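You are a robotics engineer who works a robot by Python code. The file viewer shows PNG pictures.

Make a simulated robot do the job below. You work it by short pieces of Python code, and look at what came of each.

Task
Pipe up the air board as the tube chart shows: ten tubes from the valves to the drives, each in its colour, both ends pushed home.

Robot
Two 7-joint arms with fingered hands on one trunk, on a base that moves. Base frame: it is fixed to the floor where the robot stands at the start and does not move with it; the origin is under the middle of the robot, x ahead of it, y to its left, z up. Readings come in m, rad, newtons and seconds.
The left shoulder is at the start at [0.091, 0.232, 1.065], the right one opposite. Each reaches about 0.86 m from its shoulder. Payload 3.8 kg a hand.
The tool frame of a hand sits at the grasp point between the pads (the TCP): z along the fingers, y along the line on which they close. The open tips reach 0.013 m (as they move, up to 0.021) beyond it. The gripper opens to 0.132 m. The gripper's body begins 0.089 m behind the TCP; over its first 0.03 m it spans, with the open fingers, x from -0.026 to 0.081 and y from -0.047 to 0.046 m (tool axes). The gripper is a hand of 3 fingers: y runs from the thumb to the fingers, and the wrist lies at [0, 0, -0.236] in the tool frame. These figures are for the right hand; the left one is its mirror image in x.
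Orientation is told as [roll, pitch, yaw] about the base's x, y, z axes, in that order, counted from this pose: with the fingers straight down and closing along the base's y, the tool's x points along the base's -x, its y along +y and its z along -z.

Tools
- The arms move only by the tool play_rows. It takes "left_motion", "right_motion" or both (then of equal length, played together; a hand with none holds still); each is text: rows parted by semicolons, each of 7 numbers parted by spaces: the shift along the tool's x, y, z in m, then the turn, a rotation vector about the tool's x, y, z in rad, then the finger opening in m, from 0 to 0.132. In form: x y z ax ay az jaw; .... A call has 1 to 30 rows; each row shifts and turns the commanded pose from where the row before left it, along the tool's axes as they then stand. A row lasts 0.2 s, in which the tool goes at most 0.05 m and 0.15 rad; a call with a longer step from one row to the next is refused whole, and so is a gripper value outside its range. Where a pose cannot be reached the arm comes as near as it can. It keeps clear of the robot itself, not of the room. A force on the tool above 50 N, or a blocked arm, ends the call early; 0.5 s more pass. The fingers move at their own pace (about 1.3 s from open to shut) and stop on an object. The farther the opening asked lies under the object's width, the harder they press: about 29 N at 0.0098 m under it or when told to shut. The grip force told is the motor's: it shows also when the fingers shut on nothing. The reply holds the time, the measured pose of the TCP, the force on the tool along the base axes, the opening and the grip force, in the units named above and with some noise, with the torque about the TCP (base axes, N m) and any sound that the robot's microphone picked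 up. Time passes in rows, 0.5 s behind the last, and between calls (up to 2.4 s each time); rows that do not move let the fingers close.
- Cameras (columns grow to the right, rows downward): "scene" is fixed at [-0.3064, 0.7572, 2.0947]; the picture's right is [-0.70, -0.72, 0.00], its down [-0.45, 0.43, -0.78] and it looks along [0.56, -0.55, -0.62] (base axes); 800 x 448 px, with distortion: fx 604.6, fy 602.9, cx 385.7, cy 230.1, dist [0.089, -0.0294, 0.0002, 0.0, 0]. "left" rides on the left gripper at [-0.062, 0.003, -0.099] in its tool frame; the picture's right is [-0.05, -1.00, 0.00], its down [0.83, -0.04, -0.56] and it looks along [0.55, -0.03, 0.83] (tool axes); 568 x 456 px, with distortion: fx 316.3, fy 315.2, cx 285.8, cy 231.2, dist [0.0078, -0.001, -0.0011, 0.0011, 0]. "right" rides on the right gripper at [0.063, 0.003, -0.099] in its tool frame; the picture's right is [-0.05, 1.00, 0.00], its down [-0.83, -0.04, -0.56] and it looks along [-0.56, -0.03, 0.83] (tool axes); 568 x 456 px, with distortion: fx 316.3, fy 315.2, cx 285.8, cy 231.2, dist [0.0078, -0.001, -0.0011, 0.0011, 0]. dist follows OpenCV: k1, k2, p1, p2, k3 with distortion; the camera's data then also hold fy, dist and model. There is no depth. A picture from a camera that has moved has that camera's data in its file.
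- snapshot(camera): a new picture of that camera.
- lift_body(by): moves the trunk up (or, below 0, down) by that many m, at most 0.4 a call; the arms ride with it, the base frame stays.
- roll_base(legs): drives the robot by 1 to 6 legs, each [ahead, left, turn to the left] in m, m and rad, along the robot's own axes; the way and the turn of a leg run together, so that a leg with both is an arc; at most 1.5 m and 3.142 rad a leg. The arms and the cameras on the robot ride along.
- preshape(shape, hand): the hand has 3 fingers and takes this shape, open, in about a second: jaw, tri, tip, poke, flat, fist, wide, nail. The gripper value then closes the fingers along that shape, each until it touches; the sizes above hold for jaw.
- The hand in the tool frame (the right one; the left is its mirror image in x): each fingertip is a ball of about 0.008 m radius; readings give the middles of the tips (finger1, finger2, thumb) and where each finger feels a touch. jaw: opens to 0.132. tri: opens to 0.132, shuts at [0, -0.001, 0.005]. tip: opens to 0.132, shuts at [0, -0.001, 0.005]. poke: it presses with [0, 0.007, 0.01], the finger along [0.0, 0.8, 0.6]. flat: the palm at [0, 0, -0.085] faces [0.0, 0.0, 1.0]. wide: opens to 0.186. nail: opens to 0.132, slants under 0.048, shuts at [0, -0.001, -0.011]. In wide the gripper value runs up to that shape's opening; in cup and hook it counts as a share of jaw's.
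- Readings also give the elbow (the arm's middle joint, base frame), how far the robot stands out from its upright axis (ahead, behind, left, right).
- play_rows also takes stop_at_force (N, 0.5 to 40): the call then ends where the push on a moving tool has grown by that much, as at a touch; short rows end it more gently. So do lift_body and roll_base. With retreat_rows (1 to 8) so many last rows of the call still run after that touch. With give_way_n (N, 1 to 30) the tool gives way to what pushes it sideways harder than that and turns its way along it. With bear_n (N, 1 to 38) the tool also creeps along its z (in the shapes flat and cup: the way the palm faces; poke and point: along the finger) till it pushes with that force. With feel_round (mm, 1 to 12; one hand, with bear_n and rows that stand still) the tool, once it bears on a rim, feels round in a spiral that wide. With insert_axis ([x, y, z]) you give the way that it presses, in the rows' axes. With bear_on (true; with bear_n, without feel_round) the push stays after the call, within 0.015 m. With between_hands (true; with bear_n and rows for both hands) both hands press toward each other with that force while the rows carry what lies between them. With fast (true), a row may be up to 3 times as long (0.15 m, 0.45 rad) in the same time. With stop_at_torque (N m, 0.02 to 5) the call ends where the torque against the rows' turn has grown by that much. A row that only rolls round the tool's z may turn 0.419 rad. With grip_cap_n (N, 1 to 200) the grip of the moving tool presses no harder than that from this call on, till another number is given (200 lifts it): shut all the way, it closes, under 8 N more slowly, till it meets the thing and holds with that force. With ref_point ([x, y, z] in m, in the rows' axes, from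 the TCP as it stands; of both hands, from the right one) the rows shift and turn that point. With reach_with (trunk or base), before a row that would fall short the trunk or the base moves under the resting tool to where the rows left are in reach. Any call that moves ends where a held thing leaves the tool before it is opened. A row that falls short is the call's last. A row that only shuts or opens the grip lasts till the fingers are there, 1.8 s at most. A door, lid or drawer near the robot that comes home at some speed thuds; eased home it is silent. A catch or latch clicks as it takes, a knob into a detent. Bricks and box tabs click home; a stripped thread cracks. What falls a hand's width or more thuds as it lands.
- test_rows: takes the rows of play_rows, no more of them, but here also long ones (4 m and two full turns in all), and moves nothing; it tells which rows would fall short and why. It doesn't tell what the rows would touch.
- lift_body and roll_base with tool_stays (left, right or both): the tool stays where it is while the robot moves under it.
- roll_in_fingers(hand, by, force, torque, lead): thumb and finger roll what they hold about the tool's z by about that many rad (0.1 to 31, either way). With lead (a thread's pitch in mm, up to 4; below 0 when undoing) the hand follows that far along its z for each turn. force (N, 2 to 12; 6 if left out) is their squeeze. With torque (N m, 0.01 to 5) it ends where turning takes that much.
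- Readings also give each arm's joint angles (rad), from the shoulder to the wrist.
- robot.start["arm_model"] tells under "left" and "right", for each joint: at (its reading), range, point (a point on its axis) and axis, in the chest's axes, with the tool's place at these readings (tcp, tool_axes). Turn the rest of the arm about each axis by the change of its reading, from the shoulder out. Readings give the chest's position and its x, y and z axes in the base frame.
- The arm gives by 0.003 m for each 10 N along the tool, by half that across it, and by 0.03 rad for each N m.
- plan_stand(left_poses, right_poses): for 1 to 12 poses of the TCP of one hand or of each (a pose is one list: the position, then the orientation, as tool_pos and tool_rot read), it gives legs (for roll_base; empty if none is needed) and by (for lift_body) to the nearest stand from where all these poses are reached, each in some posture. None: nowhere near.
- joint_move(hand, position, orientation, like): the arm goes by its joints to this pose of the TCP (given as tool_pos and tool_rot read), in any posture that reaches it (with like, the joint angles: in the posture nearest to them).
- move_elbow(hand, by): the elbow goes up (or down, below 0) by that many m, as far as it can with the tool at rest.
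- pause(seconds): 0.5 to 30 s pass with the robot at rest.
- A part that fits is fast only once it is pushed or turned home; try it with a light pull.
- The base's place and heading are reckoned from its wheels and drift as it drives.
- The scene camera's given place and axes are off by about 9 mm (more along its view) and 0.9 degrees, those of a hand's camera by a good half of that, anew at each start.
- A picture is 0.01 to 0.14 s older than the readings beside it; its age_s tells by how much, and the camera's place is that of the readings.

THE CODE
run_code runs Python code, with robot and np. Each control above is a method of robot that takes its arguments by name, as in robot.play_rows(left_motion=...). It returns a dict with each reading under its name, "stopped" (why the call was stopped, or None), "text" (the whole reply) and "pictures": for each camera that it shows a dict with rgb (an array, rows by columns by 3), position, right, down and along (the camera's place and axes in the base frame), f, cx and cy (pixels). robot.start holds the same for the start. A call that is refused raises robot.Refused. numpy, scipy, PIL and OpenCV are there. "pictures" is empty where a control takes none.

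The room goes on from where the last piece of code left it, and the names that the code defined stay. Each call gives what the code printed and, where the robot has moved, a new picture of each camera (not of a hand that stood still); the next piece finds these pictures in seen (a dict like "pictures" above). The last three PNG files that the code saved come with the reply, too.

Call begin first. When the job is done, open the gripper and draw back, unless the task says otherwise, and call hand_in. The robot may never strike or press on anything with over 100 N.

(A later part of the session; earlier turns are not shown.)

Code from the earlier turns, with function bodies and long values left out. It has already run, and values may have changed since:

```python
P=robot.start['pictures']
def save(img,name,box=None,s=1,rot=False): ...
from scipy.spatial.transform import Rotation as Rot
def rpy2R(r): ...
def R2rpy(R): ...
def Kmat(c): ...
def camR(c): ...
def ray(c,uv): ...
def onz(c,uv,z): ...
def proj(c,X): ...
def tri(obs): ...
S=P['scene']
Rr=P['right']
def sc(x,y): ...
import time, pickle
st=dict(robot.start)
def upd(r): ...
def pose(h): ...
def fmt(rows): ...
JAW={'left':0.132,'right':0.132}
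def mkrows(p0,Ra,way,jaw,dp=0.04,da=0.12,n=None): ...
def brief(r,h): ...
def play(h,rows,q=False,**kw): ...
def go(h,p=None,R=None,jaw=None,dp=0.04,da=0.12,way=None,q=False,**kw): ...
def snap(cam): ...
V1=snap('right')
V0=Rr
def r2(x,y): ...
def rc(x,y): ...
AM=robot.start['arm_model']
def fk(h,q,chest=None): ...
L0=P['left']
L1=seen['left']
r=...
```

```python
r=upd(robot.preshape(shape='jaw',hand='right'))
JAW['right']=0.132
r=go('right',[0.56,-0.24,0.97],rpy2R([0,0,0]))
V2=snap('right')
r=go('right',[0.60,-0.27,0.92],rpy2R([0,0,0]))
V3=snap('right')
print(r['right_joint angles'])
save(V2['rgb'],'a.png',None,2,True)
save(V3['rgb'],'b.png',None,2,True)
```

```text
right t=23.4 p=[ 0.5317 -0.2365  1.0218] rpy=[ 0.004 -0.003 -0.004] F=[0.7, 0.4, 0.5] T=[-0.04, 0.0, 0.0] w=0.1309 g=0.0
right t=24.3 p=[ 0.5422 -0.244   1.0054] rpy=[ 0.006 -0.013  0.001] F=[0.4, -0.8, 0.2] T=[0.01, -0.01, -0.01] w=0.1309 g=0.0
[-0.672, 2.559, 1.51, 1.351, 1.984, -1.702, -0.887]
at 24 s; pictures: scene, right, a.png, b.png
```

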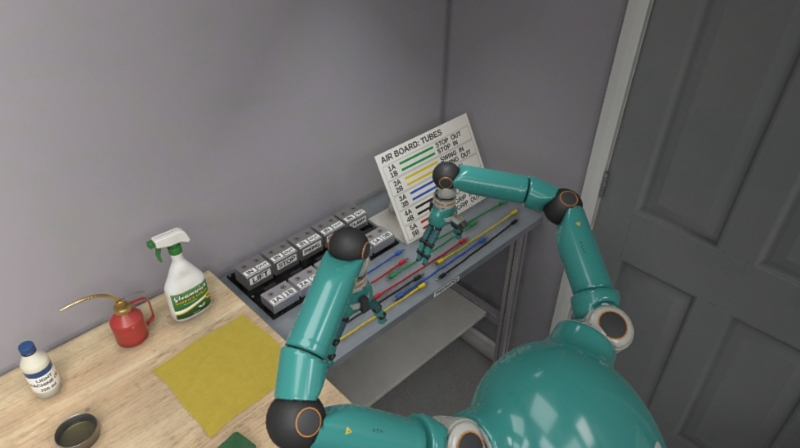

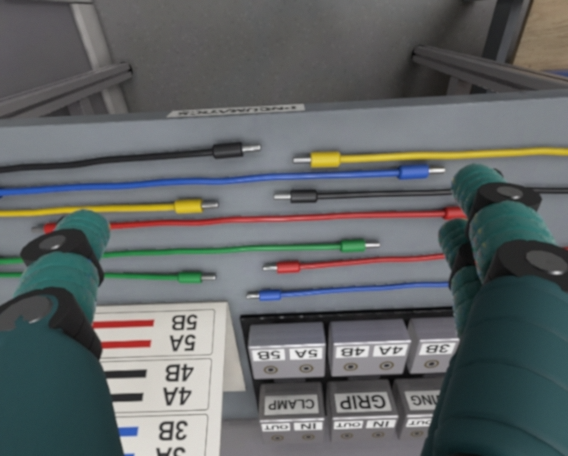

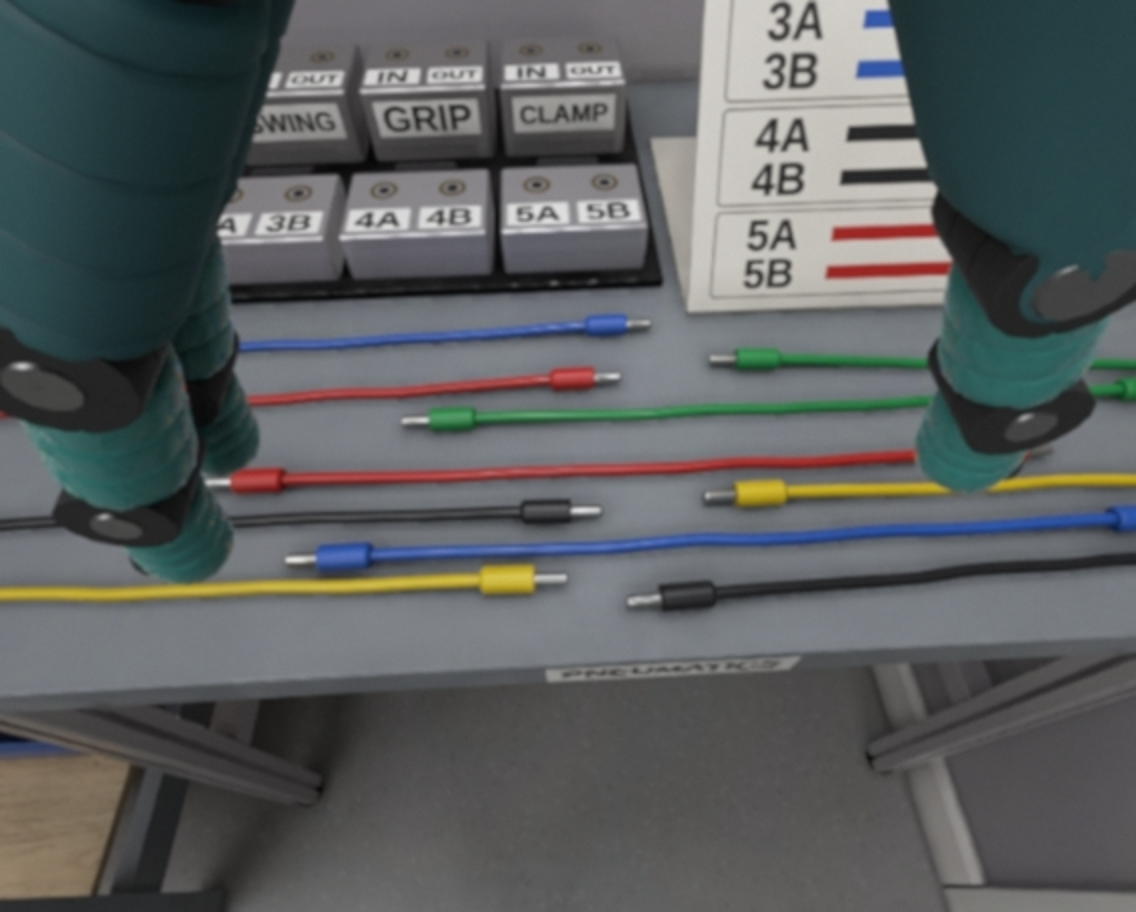

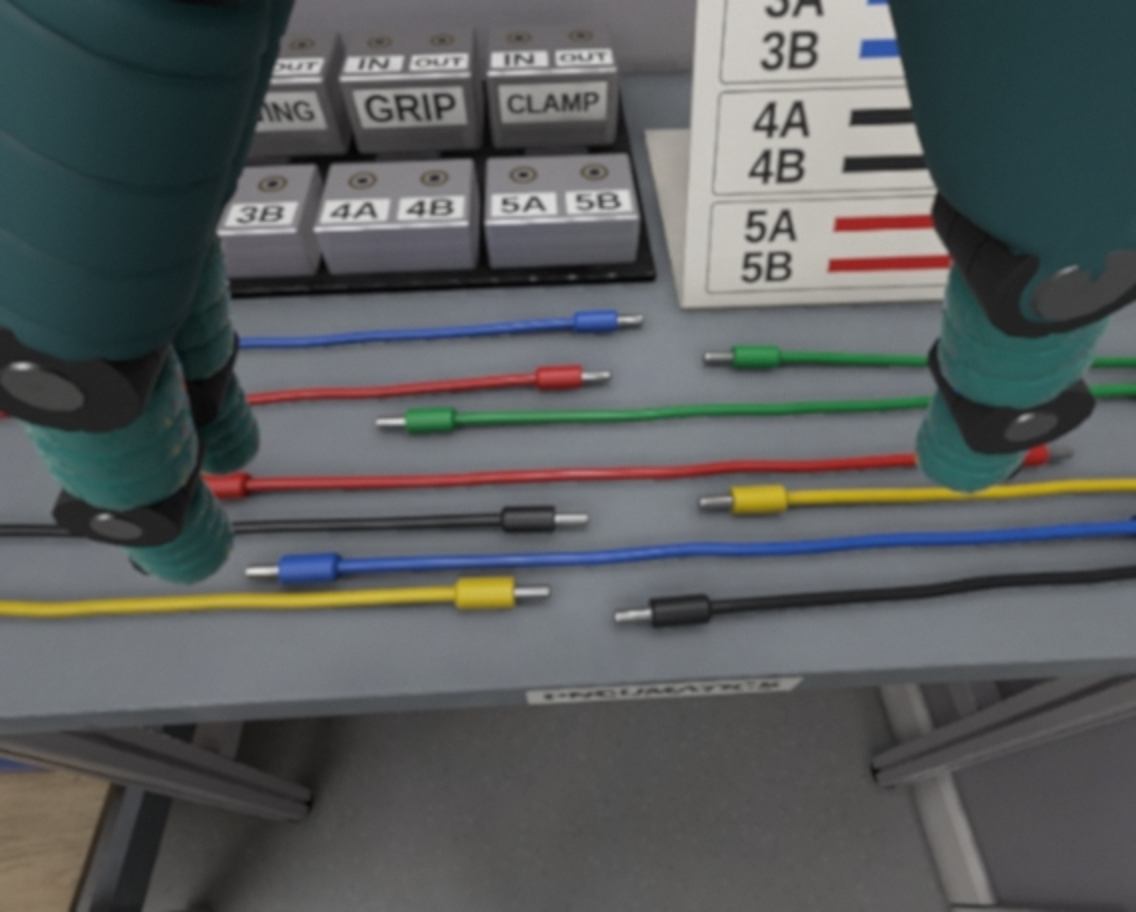

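```python
def brief(r,h):
    s='%s t=%.1f p=%s rpy=%s F=%s T=%s w=%.4f g=%.1f'%(h,r['t'],np.array(r[h+'_tool_pos']),np.array(r[h+'_tool_rot']),r[h+'_wrist_force'],r[h+'_ft_torque'],r[h+'_grip_width'],r[h+'_grasp_force'])
    if r['stopped']: s+=' STOP:'+str(r['stopped'])
    print(s); extra(r)
STD=set(robot.start.keys())
def extra(r):
    for k in r:
        if k not in STD and 'allow a turn' not in k: print('   ',k,':',r[k])
def short(r): return any('out of reach' in k for k in r)
def play(h,rows,q=False,**kw):
    r=None
    for i in range(0,len(rows),30):
        r=upd(robot.play_rows(**{h+'_motion':fmt(rows[i:i+30])},**kw))
        JAW[h]=rows[i:i+30][-1][6]
        if r['stopped'] or short(r): break
    if not q or r['stopped'] or short(r): brief(r,h)
    return r
for n,uv in [('rear',(457,594)),('front',(515,592)),('tip',(549,591)),('top',(486,578)),('bot',(486,608)),('tube t',(400,589)),('tube b',(400,604))]:
    print(n,onz(V3,r2(*uv),0.856))
from scipy.optimize import least_squares
def fkc(h,q):
    m=AMn[h]; R=np.eye(3); t=np.zeros(3); pts=np.zeros((7,3));axs=np.zeros((7,3))
    for i in range(7):
        a=m['axis'][i];p=m['point'][i]
        pts[i]=R@p+t; axs[i]=R@a
        th=q[i]-m['at'][i]; K=m['K'][i]
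        Ri=np.eye(3)+np.sin(th)*K+(1-np.cos(th))*(K@K)
        t=t+R@(p-Ri@p); R=R@Ri
    return R@m['tcp']+t, R@m['TA'], pts, axs
AMn={}
for h in AM:
    ax=np.array(AM[h]['axis']);ax/=np.linalg.norm(ax,axis=1)[:,None]
    U,_,V=np.linalg.svd(np.array(AM[h]['tool_axes']).T)
    AMn[h]=dict(axis=ax,point=np.array(AM[h]['point']),at=np.array(AM[h]['at']),tcp=np.array(AM[h]['tcp']),TA=U@V,rng=np.array(AM[h]['range']),K=[np.array([[0,-a[2],a[1]],[a[2],0,-a[0]],[-a[1],a[0],0]]) for a in ax])
def chest(): return np.array(st['chest position']),np.array(st['chest axes']).T
def ik1(h,p,R,q0,ch=None,it=80,center=0.0):
    cp,cR=ch or chest(); pt=cR.T@(np.array(p)-cp); Rt=cR.T@R; rng=AMn[h]['rng']; q=np.array(q0,float)
    mid=rng.mean(1);half=(rng[:,1]-rng[:,0])/2
    for k in range(it):
        pos,Rr_,pts,axs=fkc(h,q)
        e=np.r_[pt-pos,0.3*Rot.from_matrix(Rt@Rr_.T).as_rotvec()]
        J=np.vstack([np.cross(axs,pos-pts).T,0.3*axs.T])
        Ji=J.T@np.linalg.inv(J@J.T+1e-4*np.eye(6))
        dq=Ji@e
        if center and k<it-8:
            u=(q-mid)/half; dq+=(np.eye(7)-Ji@J)@(-center*u**5)
        elif np.linalg.norm(e)<2e-4: break
        dq*=min(1,0.4/np.abs(dq).max())
        q=np.clip(q+dq,rng[:,0],rng[:,1])
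    pos,Rr_,pts,axs=fkc(h,q)
    e=np.r_[pt-pos,0.3*Rot.from_matrix(Rt@Rr_.T).as_rotvec()]
    return q,np.linalg.norm(e),min((q-rng[:,0]).min(),(rng[:,1]-q).min()),cp+cR@pts[3]
rs=np.random.RandomState(0)
def ikall(h,p,R,ch=None,n=16,show=True):
    out=[];rng=AMn[h]['rng']
    for i in range(n):
        q,e,m,el=ik1(h,p,R,rs.uniform(rng[:,0],rng[:,1]),ch,center=0.3)
        if e<2e-3 and not any(np.abs(q-o[0]).max()<0.3 for o in out): out.append((q,m,el))
    out.sort(key=lambda o:-o[1])
    if show:
        for q,m,el in out: print('   q',q.round(2),'m %.2f'%m,'elbow',el.round(2))
    return out
t0=time.time()
ch=(np.array([0.046+0.28,-0.14,1.049]),chest()[1])
for h in('left','right'):
  for p in ([0.58,-0.2,0.86],[0.72,-0.3,0.86],[0.62,0.0,0.86]):
    for yaw in (np.pi/2,-np.pi/2):
        print(h,p,round(yaw,2)); ikall(h,p,rpy2R([0,0,yaw]),ch)
print(time.time()-t0)
```

```text
rear [ 0.5791 -0.203   0.856 ]
front [ 0.5786 -0.2267  0.856 ]
tip [ 0.5782 -0.2407  0.856 ]
top [ 0.5854 -0.2147  0.856 ]
bot [ 0.5725 -0.215   0.856 ]
tube t [ 0.5826 -0.1795  0.856 ]
tube b [ 0.5762 -0.1801  0.856 ]
left [0.58, -0.2, 0.86] 1.57
   q [ 2.33  0.55 -1.43  2.1  -1.36  1.37  2.03] m 0.41 elbow [0.68 0.08 1.15]
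   q [ 2.26  0.54 -1.37  2.1   1.75 -1.44 -1.1 ] m 0.41 elbow [0.69 0.08 1.13]
left [0.58, -0.2, 0.86] -1.57
   q [ 2.3   0.55 -1.41  2.1  -1.37  1.4  -1.11] m 0.41 elbow [0.69 0.08 1.14]
   q [ 2.29  0.54 -1.39  2.1   1.76 -1.42  2.04] m 0.41 elbow [0.69 0.08 1.14]
left [0.72, -0.3, 0.86] 1.57
   q [ 2.33  0.29 -1.49  1.32 -1.31  1.44  1.51] m 0.56 elbow [ 0.67 -0.01  1.13]
   q [ 2.26  0.27 -1.38  1.32  1.73 -1.53 -1.61] m 0.48 elbow [ 0.68 -0.    1.1 ]
left [0.72, -0.3, 0.86] -1.57
   q [ 2.32  0.28 -1.48  1.32 -1.32  1.46 -1.63] m 0.55 elbow [ 0.67 -0.01  1.12]
   q [ 2.26  0.28 -1.39  1.32  1.74 -1.52  1.53] m 0.48 elbow [ 0.68 -0.    1.11]
left [0.62, 0.0, 0.86] 1.57
   q [ 2.12  1.26 -1.38  2.45 -1.38  1.44  1.65] m 0.06 elbow [0.61 0.3  1.13]
   q [-0.54  2.53  1.24  2.31  1.91 -1.17 -1.68] m 0.03 elbow [0.56 0.27 1.2 ]
   q [-0.5   2.54  1.19  2.31 -1.21  1.14  1.45] m 0.02 elbow [0.56 0.27 1.21]
left [0.62, 0.0, 0.86] -1.57
   q [ 2.11  1.26 -1.36  2.45 -1.38  1.44 -1.49] m 0.06 elbow [0.61 0.3  1.13]
   q [ 2.1   1.26 -1.36  2.45  1.76 -1.45  1.65] m 0.06 elbow [0.61 0.3  1.13]
   q [-0.53  2.54  1.23  2.31  1.92 -1.17  1.46] m 0.03 elbow [0.56 0.27 1.2 ]
   q [-0.51  2.54  1.21  2.31 -1.21  1.15 -1.69] m 0.02 elbow [0.56 0.27 1.21]
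right [0.58, -0.2, 0.86] 1.57
   q [ 2.19  0.93 -1.36  2.43 -1.38  1.43  1.97] m 0.09 elbow [ 0.67 -0.48  1.13]
   q [ 2.19  0.93 -1.36  2.43  1.76 -1.43 -1.17] m 0.09 elbow [ 0.67 -0.48  1.13]
right [0.58, -0.2, 0.86] -1.57
   q [ 2.21  0.93 -1.38  2.43  1.76 -1.41  1.97] m 0.08 elbow [ 0.67 -0.48  1.14]
   q [ 2.21  0.93 -1.39  2.43 -1.38  1.41 -1.18] m 0.08 elbow [ 0.67 -0.48  1.14]
right [0.72, -0.3, 0.86] 1.57
   q [ 2.06  1.26 -1.38  2.11  1.74 -1.48 -1.83] m 0.40 elbow [ 0.62 -0.58  1.12]
   q [ 2.11  1.26 -1.44  2.11 -1.39  1.45  1.31] m 0.40 elbow [ 0.61 -0.58  1.13]
right [0.72, -0.3, 0.86] -1.57
   q [ 2.08  1.26 -1.39  2.11  1.75 -1.47  1.31] m 0.40 elbow [ 0.62 -0.58  1.12]
right [0.62, 0.0, 0.86] 1.57
   q [ 2.35  0.35 -1.45  1.72 -1.33  1.4   1.86] m 0.61 elbow [ 0.68 -0.29  1.14]
   q [ 2.28  0.33 -1.38  1.72  1.75 -1.48 -1.27] m 0.53 elbow [ 0.68 -0.29  1.12]
right [0.62, 0.0, 0.86] -1.57
   q [ 2.34  0.34 -1.43  1.72 -1.35  1.42 -1.28] m 0.59 elbow [ 0.68 -0.29  1.14]
   q [ 2.29  0.34 -1.39  1.72  1.76 -1.47  1.87] m 0.54 elbow [ 0.68 -0.29  1.12]
5.589621305465698
at 24 s; pictures: none, as the robot has not moved
```

```python
r=go('right',[0.42,-0.36,1.10],rpy2R([0,0,0]))
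print(r['right_joint angles'])
sol=ikall('right',[0.45,-0.33,1.10],rpy2R([0,-0.4,0]),n=30)
```

```text
right t=26.0 p=[ 0.4195 -0.3623  1.1009] rpy=[0.005 0.001 0.   ] F=[1.3, -0.8, -0.8] T=[0.03, 0.01, -0.01] w=0.1309 g=0.1
[-0.312, 2.162, 1.428, 1.573, 2.079, -2.018, -0.942]
   q [ 0.54  2.15  0.58  1.9   2.03 -1.56 -0.86] m 0.42 elbow [ 0.14 -0.51  1.21]
   q [ 0.37  2.11  0.78  1.89 -1.15  1.61  2.31] m 0.40 elbow [ 0.15 -0.51  1.2 ]
   q [ 0.21  2.08  0.96  1.89  1.96 -1.65 -0.82] m 0.36 elbow [ 0.15 -0.51  1.2 ]
   q [ 0.74  2.26  0.29  1.91 -1.02  1.44  2.22] m 0.31 elbow [ 0.12 -0.49  1.24]
   q [ 2.25  1.78 -0.96  2.01 -1.28  1.8   2.4 ] m 0.21 elbow [ 0.19 -0.52  1.16]
   q [ 2.21  1.77 -0.92  2.01  1.86 -1.81 -0.73] m 0.20 elbow [ 0.19 -0.52  1.16]
   q [ 2.71 -0.11  1.49  2.02  1.31  1.81  0.18] m 0.19 elbow [ 0.32 -0.05  1.21]
   q [ 2.78 -0.11  1.56  2.02 -1.86 -1.75 -2.94] m 0.06 elbow [ 0.3  -0.05  1.23]
at 26 s; pictures: scene, right
```

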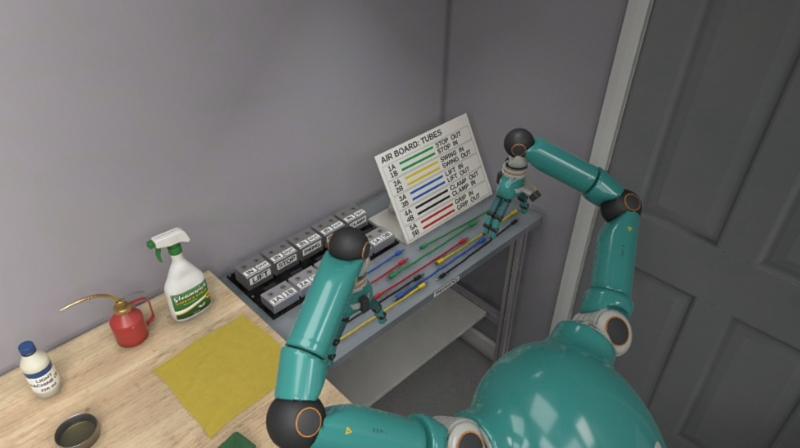

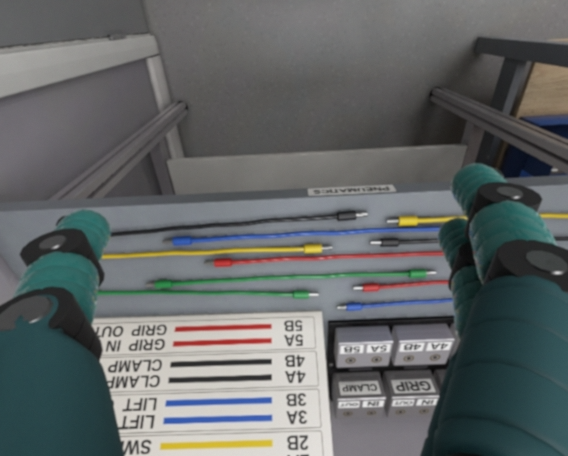

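```python
def jmove(h,p,R,like=None):
    kw={} if like is None else {'like':[float(x) for x in like]}
    r=upd(robot.joint_move(hand=h,position=[float(x) for x in p],orientation=[float(x) for x in R2rpy(R)],**kw)); brief(r,h); print('   q',r[h+'_joint angles'],'elbow',r[h+'_elbow']); return r
s=ikall('right',[0.48,-0.25,1.08],rpy2R([0,-0.4,0]),n=20)
r=jmove('right',[0.48,-0.25,1.08],rpy2R([0,-0.4,0]),like=[2.2,1.3,-1.1,1.9,1.86,-1.7,-0.5])
print(r['text'])
```

```text
q [ 2.41  1.56 -1.19  2.03 -1.33  1.71  2.61] m 0.29 elbow [ 0.25 -0.49  1.18]
   q [-0.02  2.3   1.09  1.88  1.97 -1.47 -0.66] m 0.27 elbow [ 0.19 -0.47  1.23]
   q [ 0.22  2.36  0.79  1.89 -1.07  1.36  2.42] m 0.20 elbow [ 0.17 -0.45  1.26]
   q [ 2.67 -0.34  1.51  2.03  1.41  1.83  0.41] m 0.06 elbow [0.29 0.   1.17]
   q [ 2.69 -0.34  1.54  2.03 -1.74 -1.81 -2.73] m 0.06 elbow [0.29 0.   1.17]
right t=32.0 p=[ 0.4797 -0.2488  1.0803] rpy=[ 0.005 -0.4   -0.001] F=[0.8, -0.5, -0.1] T=[0.0, 0.03, 0.0] w=0.1309 g=0.1
   q [2.485, 1.573, -1.285, 2.028, 1.822, -1.682, -0.538] elbow [0.2421, -0.4899, 1.1913]
t: 32.0
left_tool_pos: [0.3457, 0.2381, 1.1635]
left_tool_rot: [0.0, 0.0, 0.001]
left_wrist_force: [-0.5, 0.4, -0.6]
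left_ft_torque: [0.01, 0.02, 0.02]
left_grip_width: 0.1319
left_grasp_force: 0.1
left_shape: jaw
left_fingertips: [[-0.0129, 0.0747, 0.006], [0.0121, 0.074, 0.0054], [0.0002, -0.075, 0.0043]]
left_joint angles: [2.951, 1.494, -1.536, 1.857, -0.754, 2.019, -0.431]
left_elbow: [0.2165, 0.4664, 1.2518]
right_tool_pos: [0.4797, -0.2488, 1.0803]
right_tool_rot: [0.005, -0.4, -0.001]
right_wrist_force: [0.8, -0.5, -0.1]
right_ft_torque: [0.0, 0.03, 0.0]
right_grip_width: 0.1309
right_grasp_force: 0.1
right_shape: jaw
right_fingertips: [[0.0117, 0.0741, 0.0047], [-0.0122, 0.0737, 0.0048], [-0.0003, -0.0753, 0.0039]]
right_joint angles: [2.485, 1.573, -1.285, 2.028, 1.822, -1.682, -0.538]
right_elbow: [0.2421, -0.4899, 1.1913]
trunk travel left (down, up): [-0.35, 0.132]
robot x, y, heading: [0.001, -0.0023, 0.004]
stands out: [0.503, 0.28, 0.532, 0.555]
chest position: [0.0465, 0.0001, 1.0476]
chest axes: [[0.8729, 0.0, -0.4879], [0.0, 1.0, 0.0], [0.4879, 0.0, 0.8729]]
at 32 s; pictures: scene, right
```

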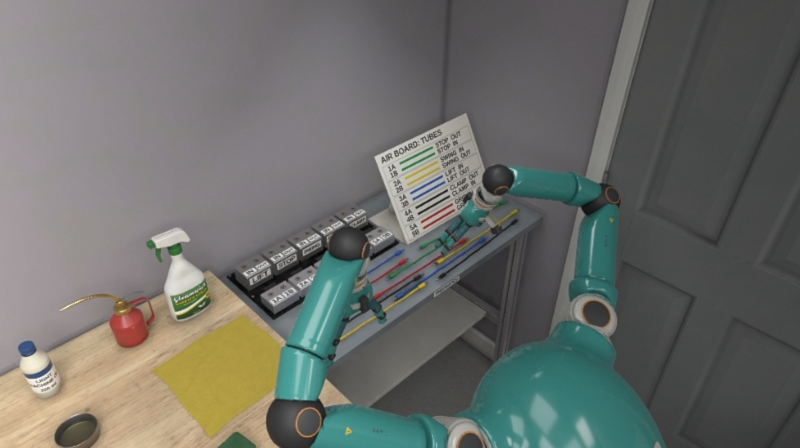

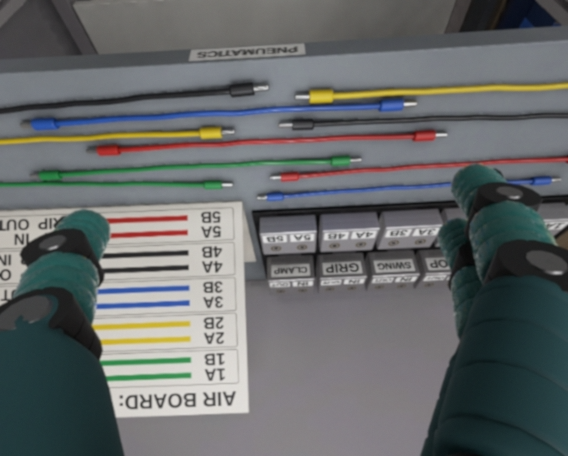

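```python
V4=seen['right']
print('chart TL',tri([(V4,(248.5,411)),(S,sc(698,267))]))
for uv in [(172,230),(175,320),(130,300)]: print(onz(S,uv,0.9),onz(S,uv,1.12))
r=go('right',[0.43,-0.12,1.05],rpy2R([0,-0.3,0]))
r=upd(robot.roll_base(legs=[[0,-0.12,0],[0.27,0,0]]));print(r['text'])
```

```text
chart TL (array([ 0.8542, -0.321 ,  1.1199]), [0.005032477668224969, 0.005032477668225025])
[1.243 0.188 0.9  ] [0.9577 0.2928 1.12  ]
[0.8873 0.3747 0.9   ] [0.6675 0.4451 1.12  ]
[1.0403 0.4232 0.9   ] [0.7923 0.4847 1.12  ]
right t=33.2 p=[ 0.4296 -0.1204  1.0514] rpy=[-0.009 -0.3   -0.002] F=[0.1, 0.4, -0.9] T=[0.0, 0.02, 0.0] w=0.1309 g=0.0
t: 36.7
left_tool_pos: [0.6003, 0.1277, 1.1629]
left_tool_rot: [0.0, 0.001, 0.013]
left_wrist_force: [0.4, -0.6, 0.5]
left_ft_torque: [-0.01, 0.02, 0.02]
left_grip_width: 0.1319
left_grasp_force: 0.1
left_shape: jaw
left_fingertips: [[-0.0129, 0.0747, 0.006], [0.0121, 0.074, 0.0054], [0.0002, -0.075, 0.0043]]
left_joint angles: [2.943, 1.497, -1.541, 1.866, -0.757, 2.011, -0.433]
left_elbow: [0.467, 0.3535, 1.2534]
right_tool_pos: [0.6916, -0.2305, 1.0501]
right_tool_rot: [-0.008, -0.299, 0.014]
right_wrist_force: [-0.2, -0.4, 0.4]
right_ft_torque: [-0.01, 0.02, 0.03]
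right_grip_width: 0.1309
right_grasp_force: 0.0
right_shape: jaw
right_fingertips: [[0.0117, 0.0741, 0.0047], [-0.0122, 0.0737, 0.0048], [-0.0003, -0.0753, 0.0039]]
right_joint angles: [2.512, 1.229, -1.272, 2.103, 1.906, -1.681, -0.112]
right_elbow: [0.5786, -0.5202, 1.2162]
trunk travel left (down, up): [-0.352, 0.13]
robot x, y, heading: [0.2572, -0.1153, 0.011]
stands out: [0.454, 0.28, 0.533, 0.473]
chest position: [0.3058, -0.1148, 1.0499]
chest axes: [[0.8748, 0.0127, -0.4844], [-0.0145, 0.9999, 0.0], [0.4843, 0.007, 0.8749]]
at 37 s; pictures: scene, right, left
```

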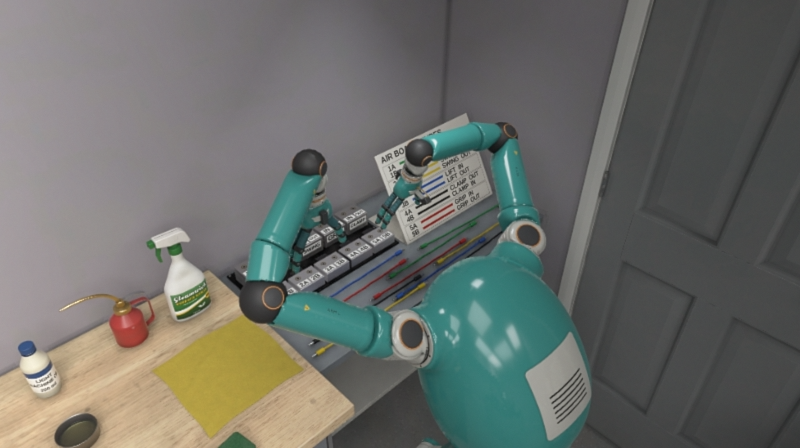

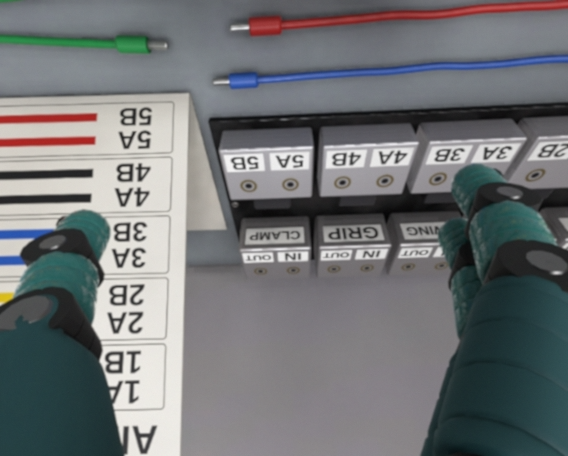

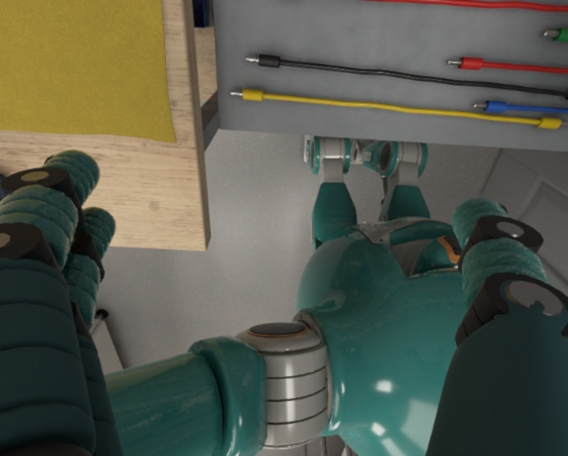

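```python
def unit(v): v=np.array(v,float); return v/np.linalg.norm(v)
def ori(h,z,cam):
    z=unit(z); c=np.array(cam,float); c=unit(c-z*(c@z)); x=c if h=='right' else -c
    return np.column_stack([x,np.cross(z,x),z])
def track(h,way,q0=None,verbose=True):
    # follow a path offline from the present joints, tell the least joint margin
    p,R=pose(h); q=np.array(st[h+'_joint angles']) if q0 is None else q0
    rows=mkrows(p,R,way,0); worst=9; bad=0
    for r_ in rows:
        p=p+R@np.array(r_[:3]); R=R@Rot.from_rotvec(r_[3:6]).as_matrix()
        q,e,m,el=ik1(h,p,R,q,it=14,center=0.1); worst=min(worst,m); bad=max(bad,e)
    if verbose: print('track',h,'min margin %.2f err %.4f'%(worst,bad),q.round(2),el.round(2))
    return worst,bad,q
CAL={'left':[],'right':[]}
def calshot(h):
    robot.pause(seconds=0.5); c=snap(h); c=dict(c); c['tp'],c['tR']=pose(h); CAL[h].append(c); return c
r=go('left',[0.60,0.20,1.12],rpy2R([0,-0.4,0]))
calshot('right')
poses=[([0.80,-0.17,1.02],[0.1,0,-1],[-1,0,0]),
       ([0.86,-0.10,1.02],[0.2,0.2,-1],[-1,-0.7,0]),
       ([0.86,-0.10,1.02],[0.3,0.1,-1],[0,-1,0]),
       ([0.86,-0.13,1.02],[0.5,0.1,-1],[1,-1,0]),
       ([0.87,-0.15,1.02],[0.6,0.0,-1],[1,-0.1,0])]
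for p,z,c in poses:
    track('right',[(p,ori('right',z,c))])
    r=go('right',p,ori('right',z,c)); print(r['right_joint angles'],r['right_elbow'])
    if short(r): break
    calshot('right')
def sheet(cs,name,cols=3,s=1):
    ims=[np.asarray(c['rgb'] if isinstance(c,dict) else c) for c in cs]
    while len(ims)%cols: ims.append(np.zeros_like(ims[0]))
    save(np.vstack([np.hstack(ims[i:i+cols]) for i in range(0,len(ims),cols)]),name,None,s)
sheet(CAL['right'],'a.png')
```

```text
left t=38.0 p=[0.6009 0.201  1.1199] rpy=[ 0.004 -0.402  0.004] F=[-1.0, 0.5, 0.6] T=[0.03, 0.0, 0.02] w=0.1319 g=0.1
track right min margin 0.31 err 0.0000 [ 2.41  0.89 -1.37  1.49  1.87 -1.7  -0.41] [ 0.64 -0.43  1.19]
right t=39.9 p=[ 0.8012 -0.1718  1.0185] rpy=[ 0.    -0.099 -0.005] F=[-0.2, 0.1, -0.7] T=[-0.02, 0.02, 0.02] w=0.1309 g=0.0
[2.395, 0.899, -1.361, 1.497, 1.866, -1.7, -0.405] [0.637, -0.4328, 1.1913]
track right min margin 0.33 err 0.0000 [ 2.33  0.74 -1.27  1.26  1.76 -1.55 -1.09] [ 0.66 -0.39  1.17]
right t=41.9 p=[ 0.8593 -0.0983  1.0203] rpy=[ 0.048 -0.271  0.602] F=[0.5, -0.2, 0.6] T=[0.02, -0.01, 0.02] w=0.1309 g=0.0
[2.34, 0.747, -1.283, 1.272, 1.763, -1.539, -1.084] [0.6562, -0.3869, 1.1735]
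track right min margin 0.43 err 0.0000 [ 2.36  0.72 -1.29  1.33  1.64 -1.58 -2.  ] [ 0.66 -0.38  1.18]
right t=44.7 p=[ 0.8589 -0.0997  1.0205] rpy=[-0.29  -0.093  1.594] F=[-0.2, 0.0, 0.4] T=[-0.01, 0.01, 0.0] w=0.1309 g=0.0
[2.354, 0.728, -1.281, 1.335, 1.644, -1.583, -1.99] [0.657, -0.3814, 1.1746]
track right min margin 0.40 err 0.0000 [ 2.35  0.87 -1.31  1.59  1.51 -1.49 -2.6 ] [ 0.65 -0.42  1.18]
right t=47.0 p=[ 0.8612 -0.1294  1.0209] rpy=[-0.418  0.235  2.256] F=[0.1, 0.1, -0.7] T=[-0.01, 0.0, 0.01] w=0.1309 g=0.1
[2.34, 0.873, -1.316, 1.599, 1.506, -1.485, -2.599] [0.6487, -0.427, 1.1807]
track right min margin 0.00 err 0.0859 [ 2.49  0.9  -1.55  1.64  1.52 -1.39 -3.  ] [ 0.63 -0.42  1.22]
right t=48.8 p=[ 0.8654 -0.1417  1.0228] rpy=[-0.246  0.445  2.668] F=[-0.1, -0.6, -0.2] T=[-0.02, 0.02, -0.04] w=0.1309 g=0.1
    right hand out of reach, approached as far as the arm can : row 5 (row 5: joint 7 at its end (1 is at the shoulder); short by 0.003 m and 0.087 rad)
[2.482, 0.888, -1.517, 1.613, 1.562, -1.408, -3.005] [0.6342, -0.4207, 1.2121]
at 49 s; pictures: scene, right, left, a.png
```

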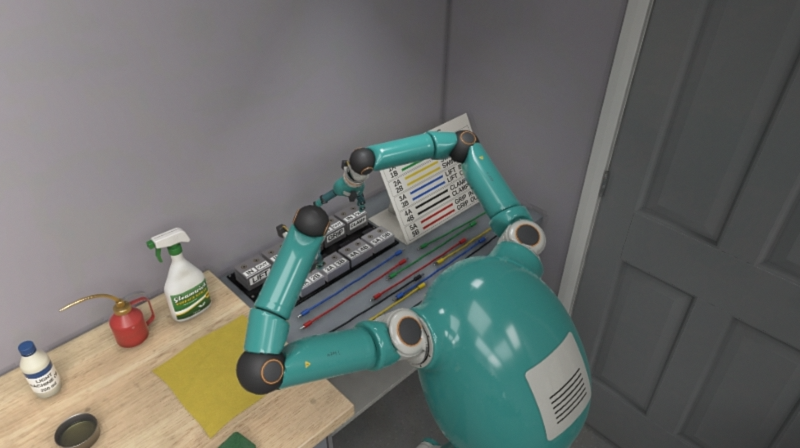

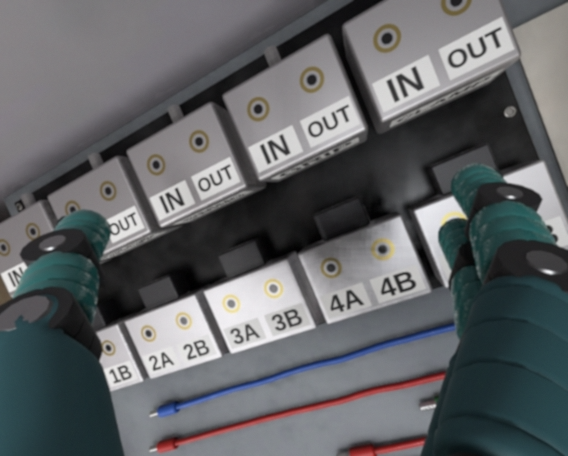

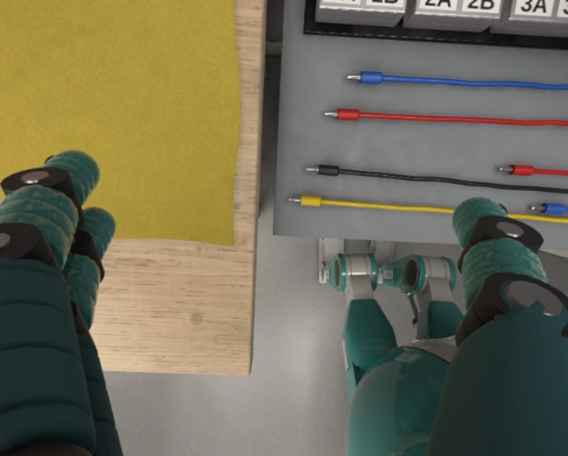

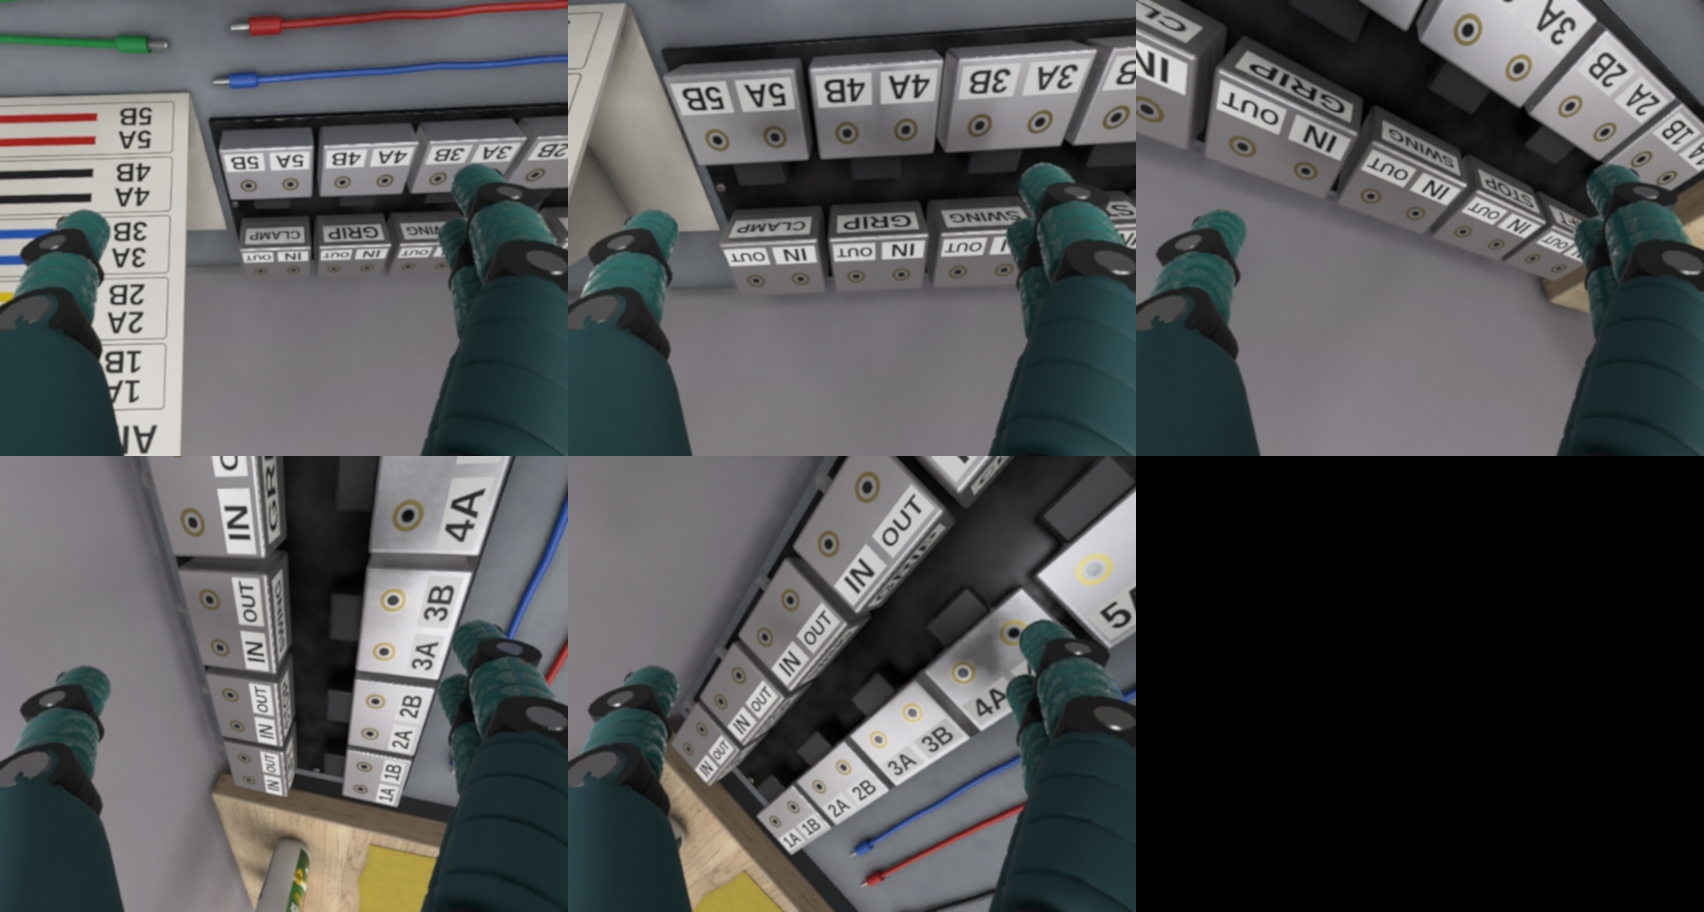

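```python
calshot('right')
poses=[([0.85,-0.17,0.98],[0.4,0.3,-1],[0.5,-1,0]),
       ([0.80,-0.2,0.97],[0.2,0.0,-1],[-1,-0.3,0])]
for p,z,c in poses:
    r=go('right',p,ori('right',z,c),q=True)
    if short(r): break
    calshot('right')
r=go('right',way=[([0.68,-0.25,1.05],ori('right',[0.3,0.2,-1],[-1,-0.3,0])),([0.62,-0.42,1.05],ori('right',[0.3,0.2,-1],[-1,-0.3,0]))]);print(r['right_joint angles'],r['right_elbow'])
poses=[([0.84,0.05,1.03],[0.5,-0.1,-1],[1,0,0]),
       ([0.87,-0.05,1.0],[0.6,-0.2,-1],[1,0.2,0]),
       ([0.87,-0.15,1.0],[0.5,-0.3,-1],[1,0.3,0]),
       ([0.87,-0.02,1.0],[0.3,-0.2,-1],[0,1,0]),
       ([0.83,0.05,1.0],[0.1,-0.1,-1],[-1,0.5,0]),
       ([0.86,0.07,1.0],[0.3,-0.2,-1],[0.3,1,0]),
       ([0.87,0.08,1.0],[0.6,0.0,-1],[1,0,0]),
       ([0.87,-0.02,1.0],[0.3,0.1,-1],[0.3,-1,0])]
for p,z,c in poses:
    m,e,q=track('left',[(p,ori('left',z,c))])
    if e>0.01: continue
    r=go('left',p,ori('left',z,c),q=True)
    if short(r): break
    calshot('left')
sheet(CAL['left'],'a.png');sheet(CAL['right'][5:],'b.png')
```

```text
right t=57.8 p=[ 0.6215 -0.4206  1.0502] rpy=[ 0.112 -0.324  0.265] F=[-0.2, -0.5, 0.8] T=[-0.02, 0.04, 0.02] w=0.1309 g=0.2
[2.52, 2.066, -1.304, 2.281, 2.128, -1.634, -0.983] [0.3697, -0.659, 1.1408]
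track left min margin 0.20 err 0.0000 [ 2.27  1.26 -1.25  1.82 -1.55  1.48 -0.46] [0.58 0.32 1.17]
track left min margin 0.62 err 0.0000 [ 2.3   1.04 -1.36  1.75 -1.68  1.3  -0.03] [0.62 0.26 1.17]
track left min margin 0.64 err 0.0000 [ 2.32  0.79 -1.34  1.53 -1.61  1.28  0.08] [0.65 0.18 1.16]
track left min margin 0.58 err 0.0000 [ 2.27  1.03 -1.32  1.52 -1.42  1.43  0.98] [0.62 0.26 1.16]
track left min margin 0.43 err 0.0000 [ 2.34  1.14 -1.44  1.52 -1.23  1.57  2.  ] [0.6  0.28 1.18]
track left min margin 0.45 err 0.0000 [ 2.22  1.25 -1.3   1.61 -1.37  1.44  0.56] [0.59 0.32 1.16]
track left min margin 0.55 err 0.0000 [ 2.24  1.28 -1.35  1.83 -1.7   1.41 -0.5 ] [0.58 0.32 1.16]
track left min margin 0.40 err 0.0000 [ 2.39  0.87 -1.46  1.43 -1.49  1.61 -1.8 ] [0.64 0.2  1.19]
at 79 s; pictures: scene, right, left, a.png, b.png
```

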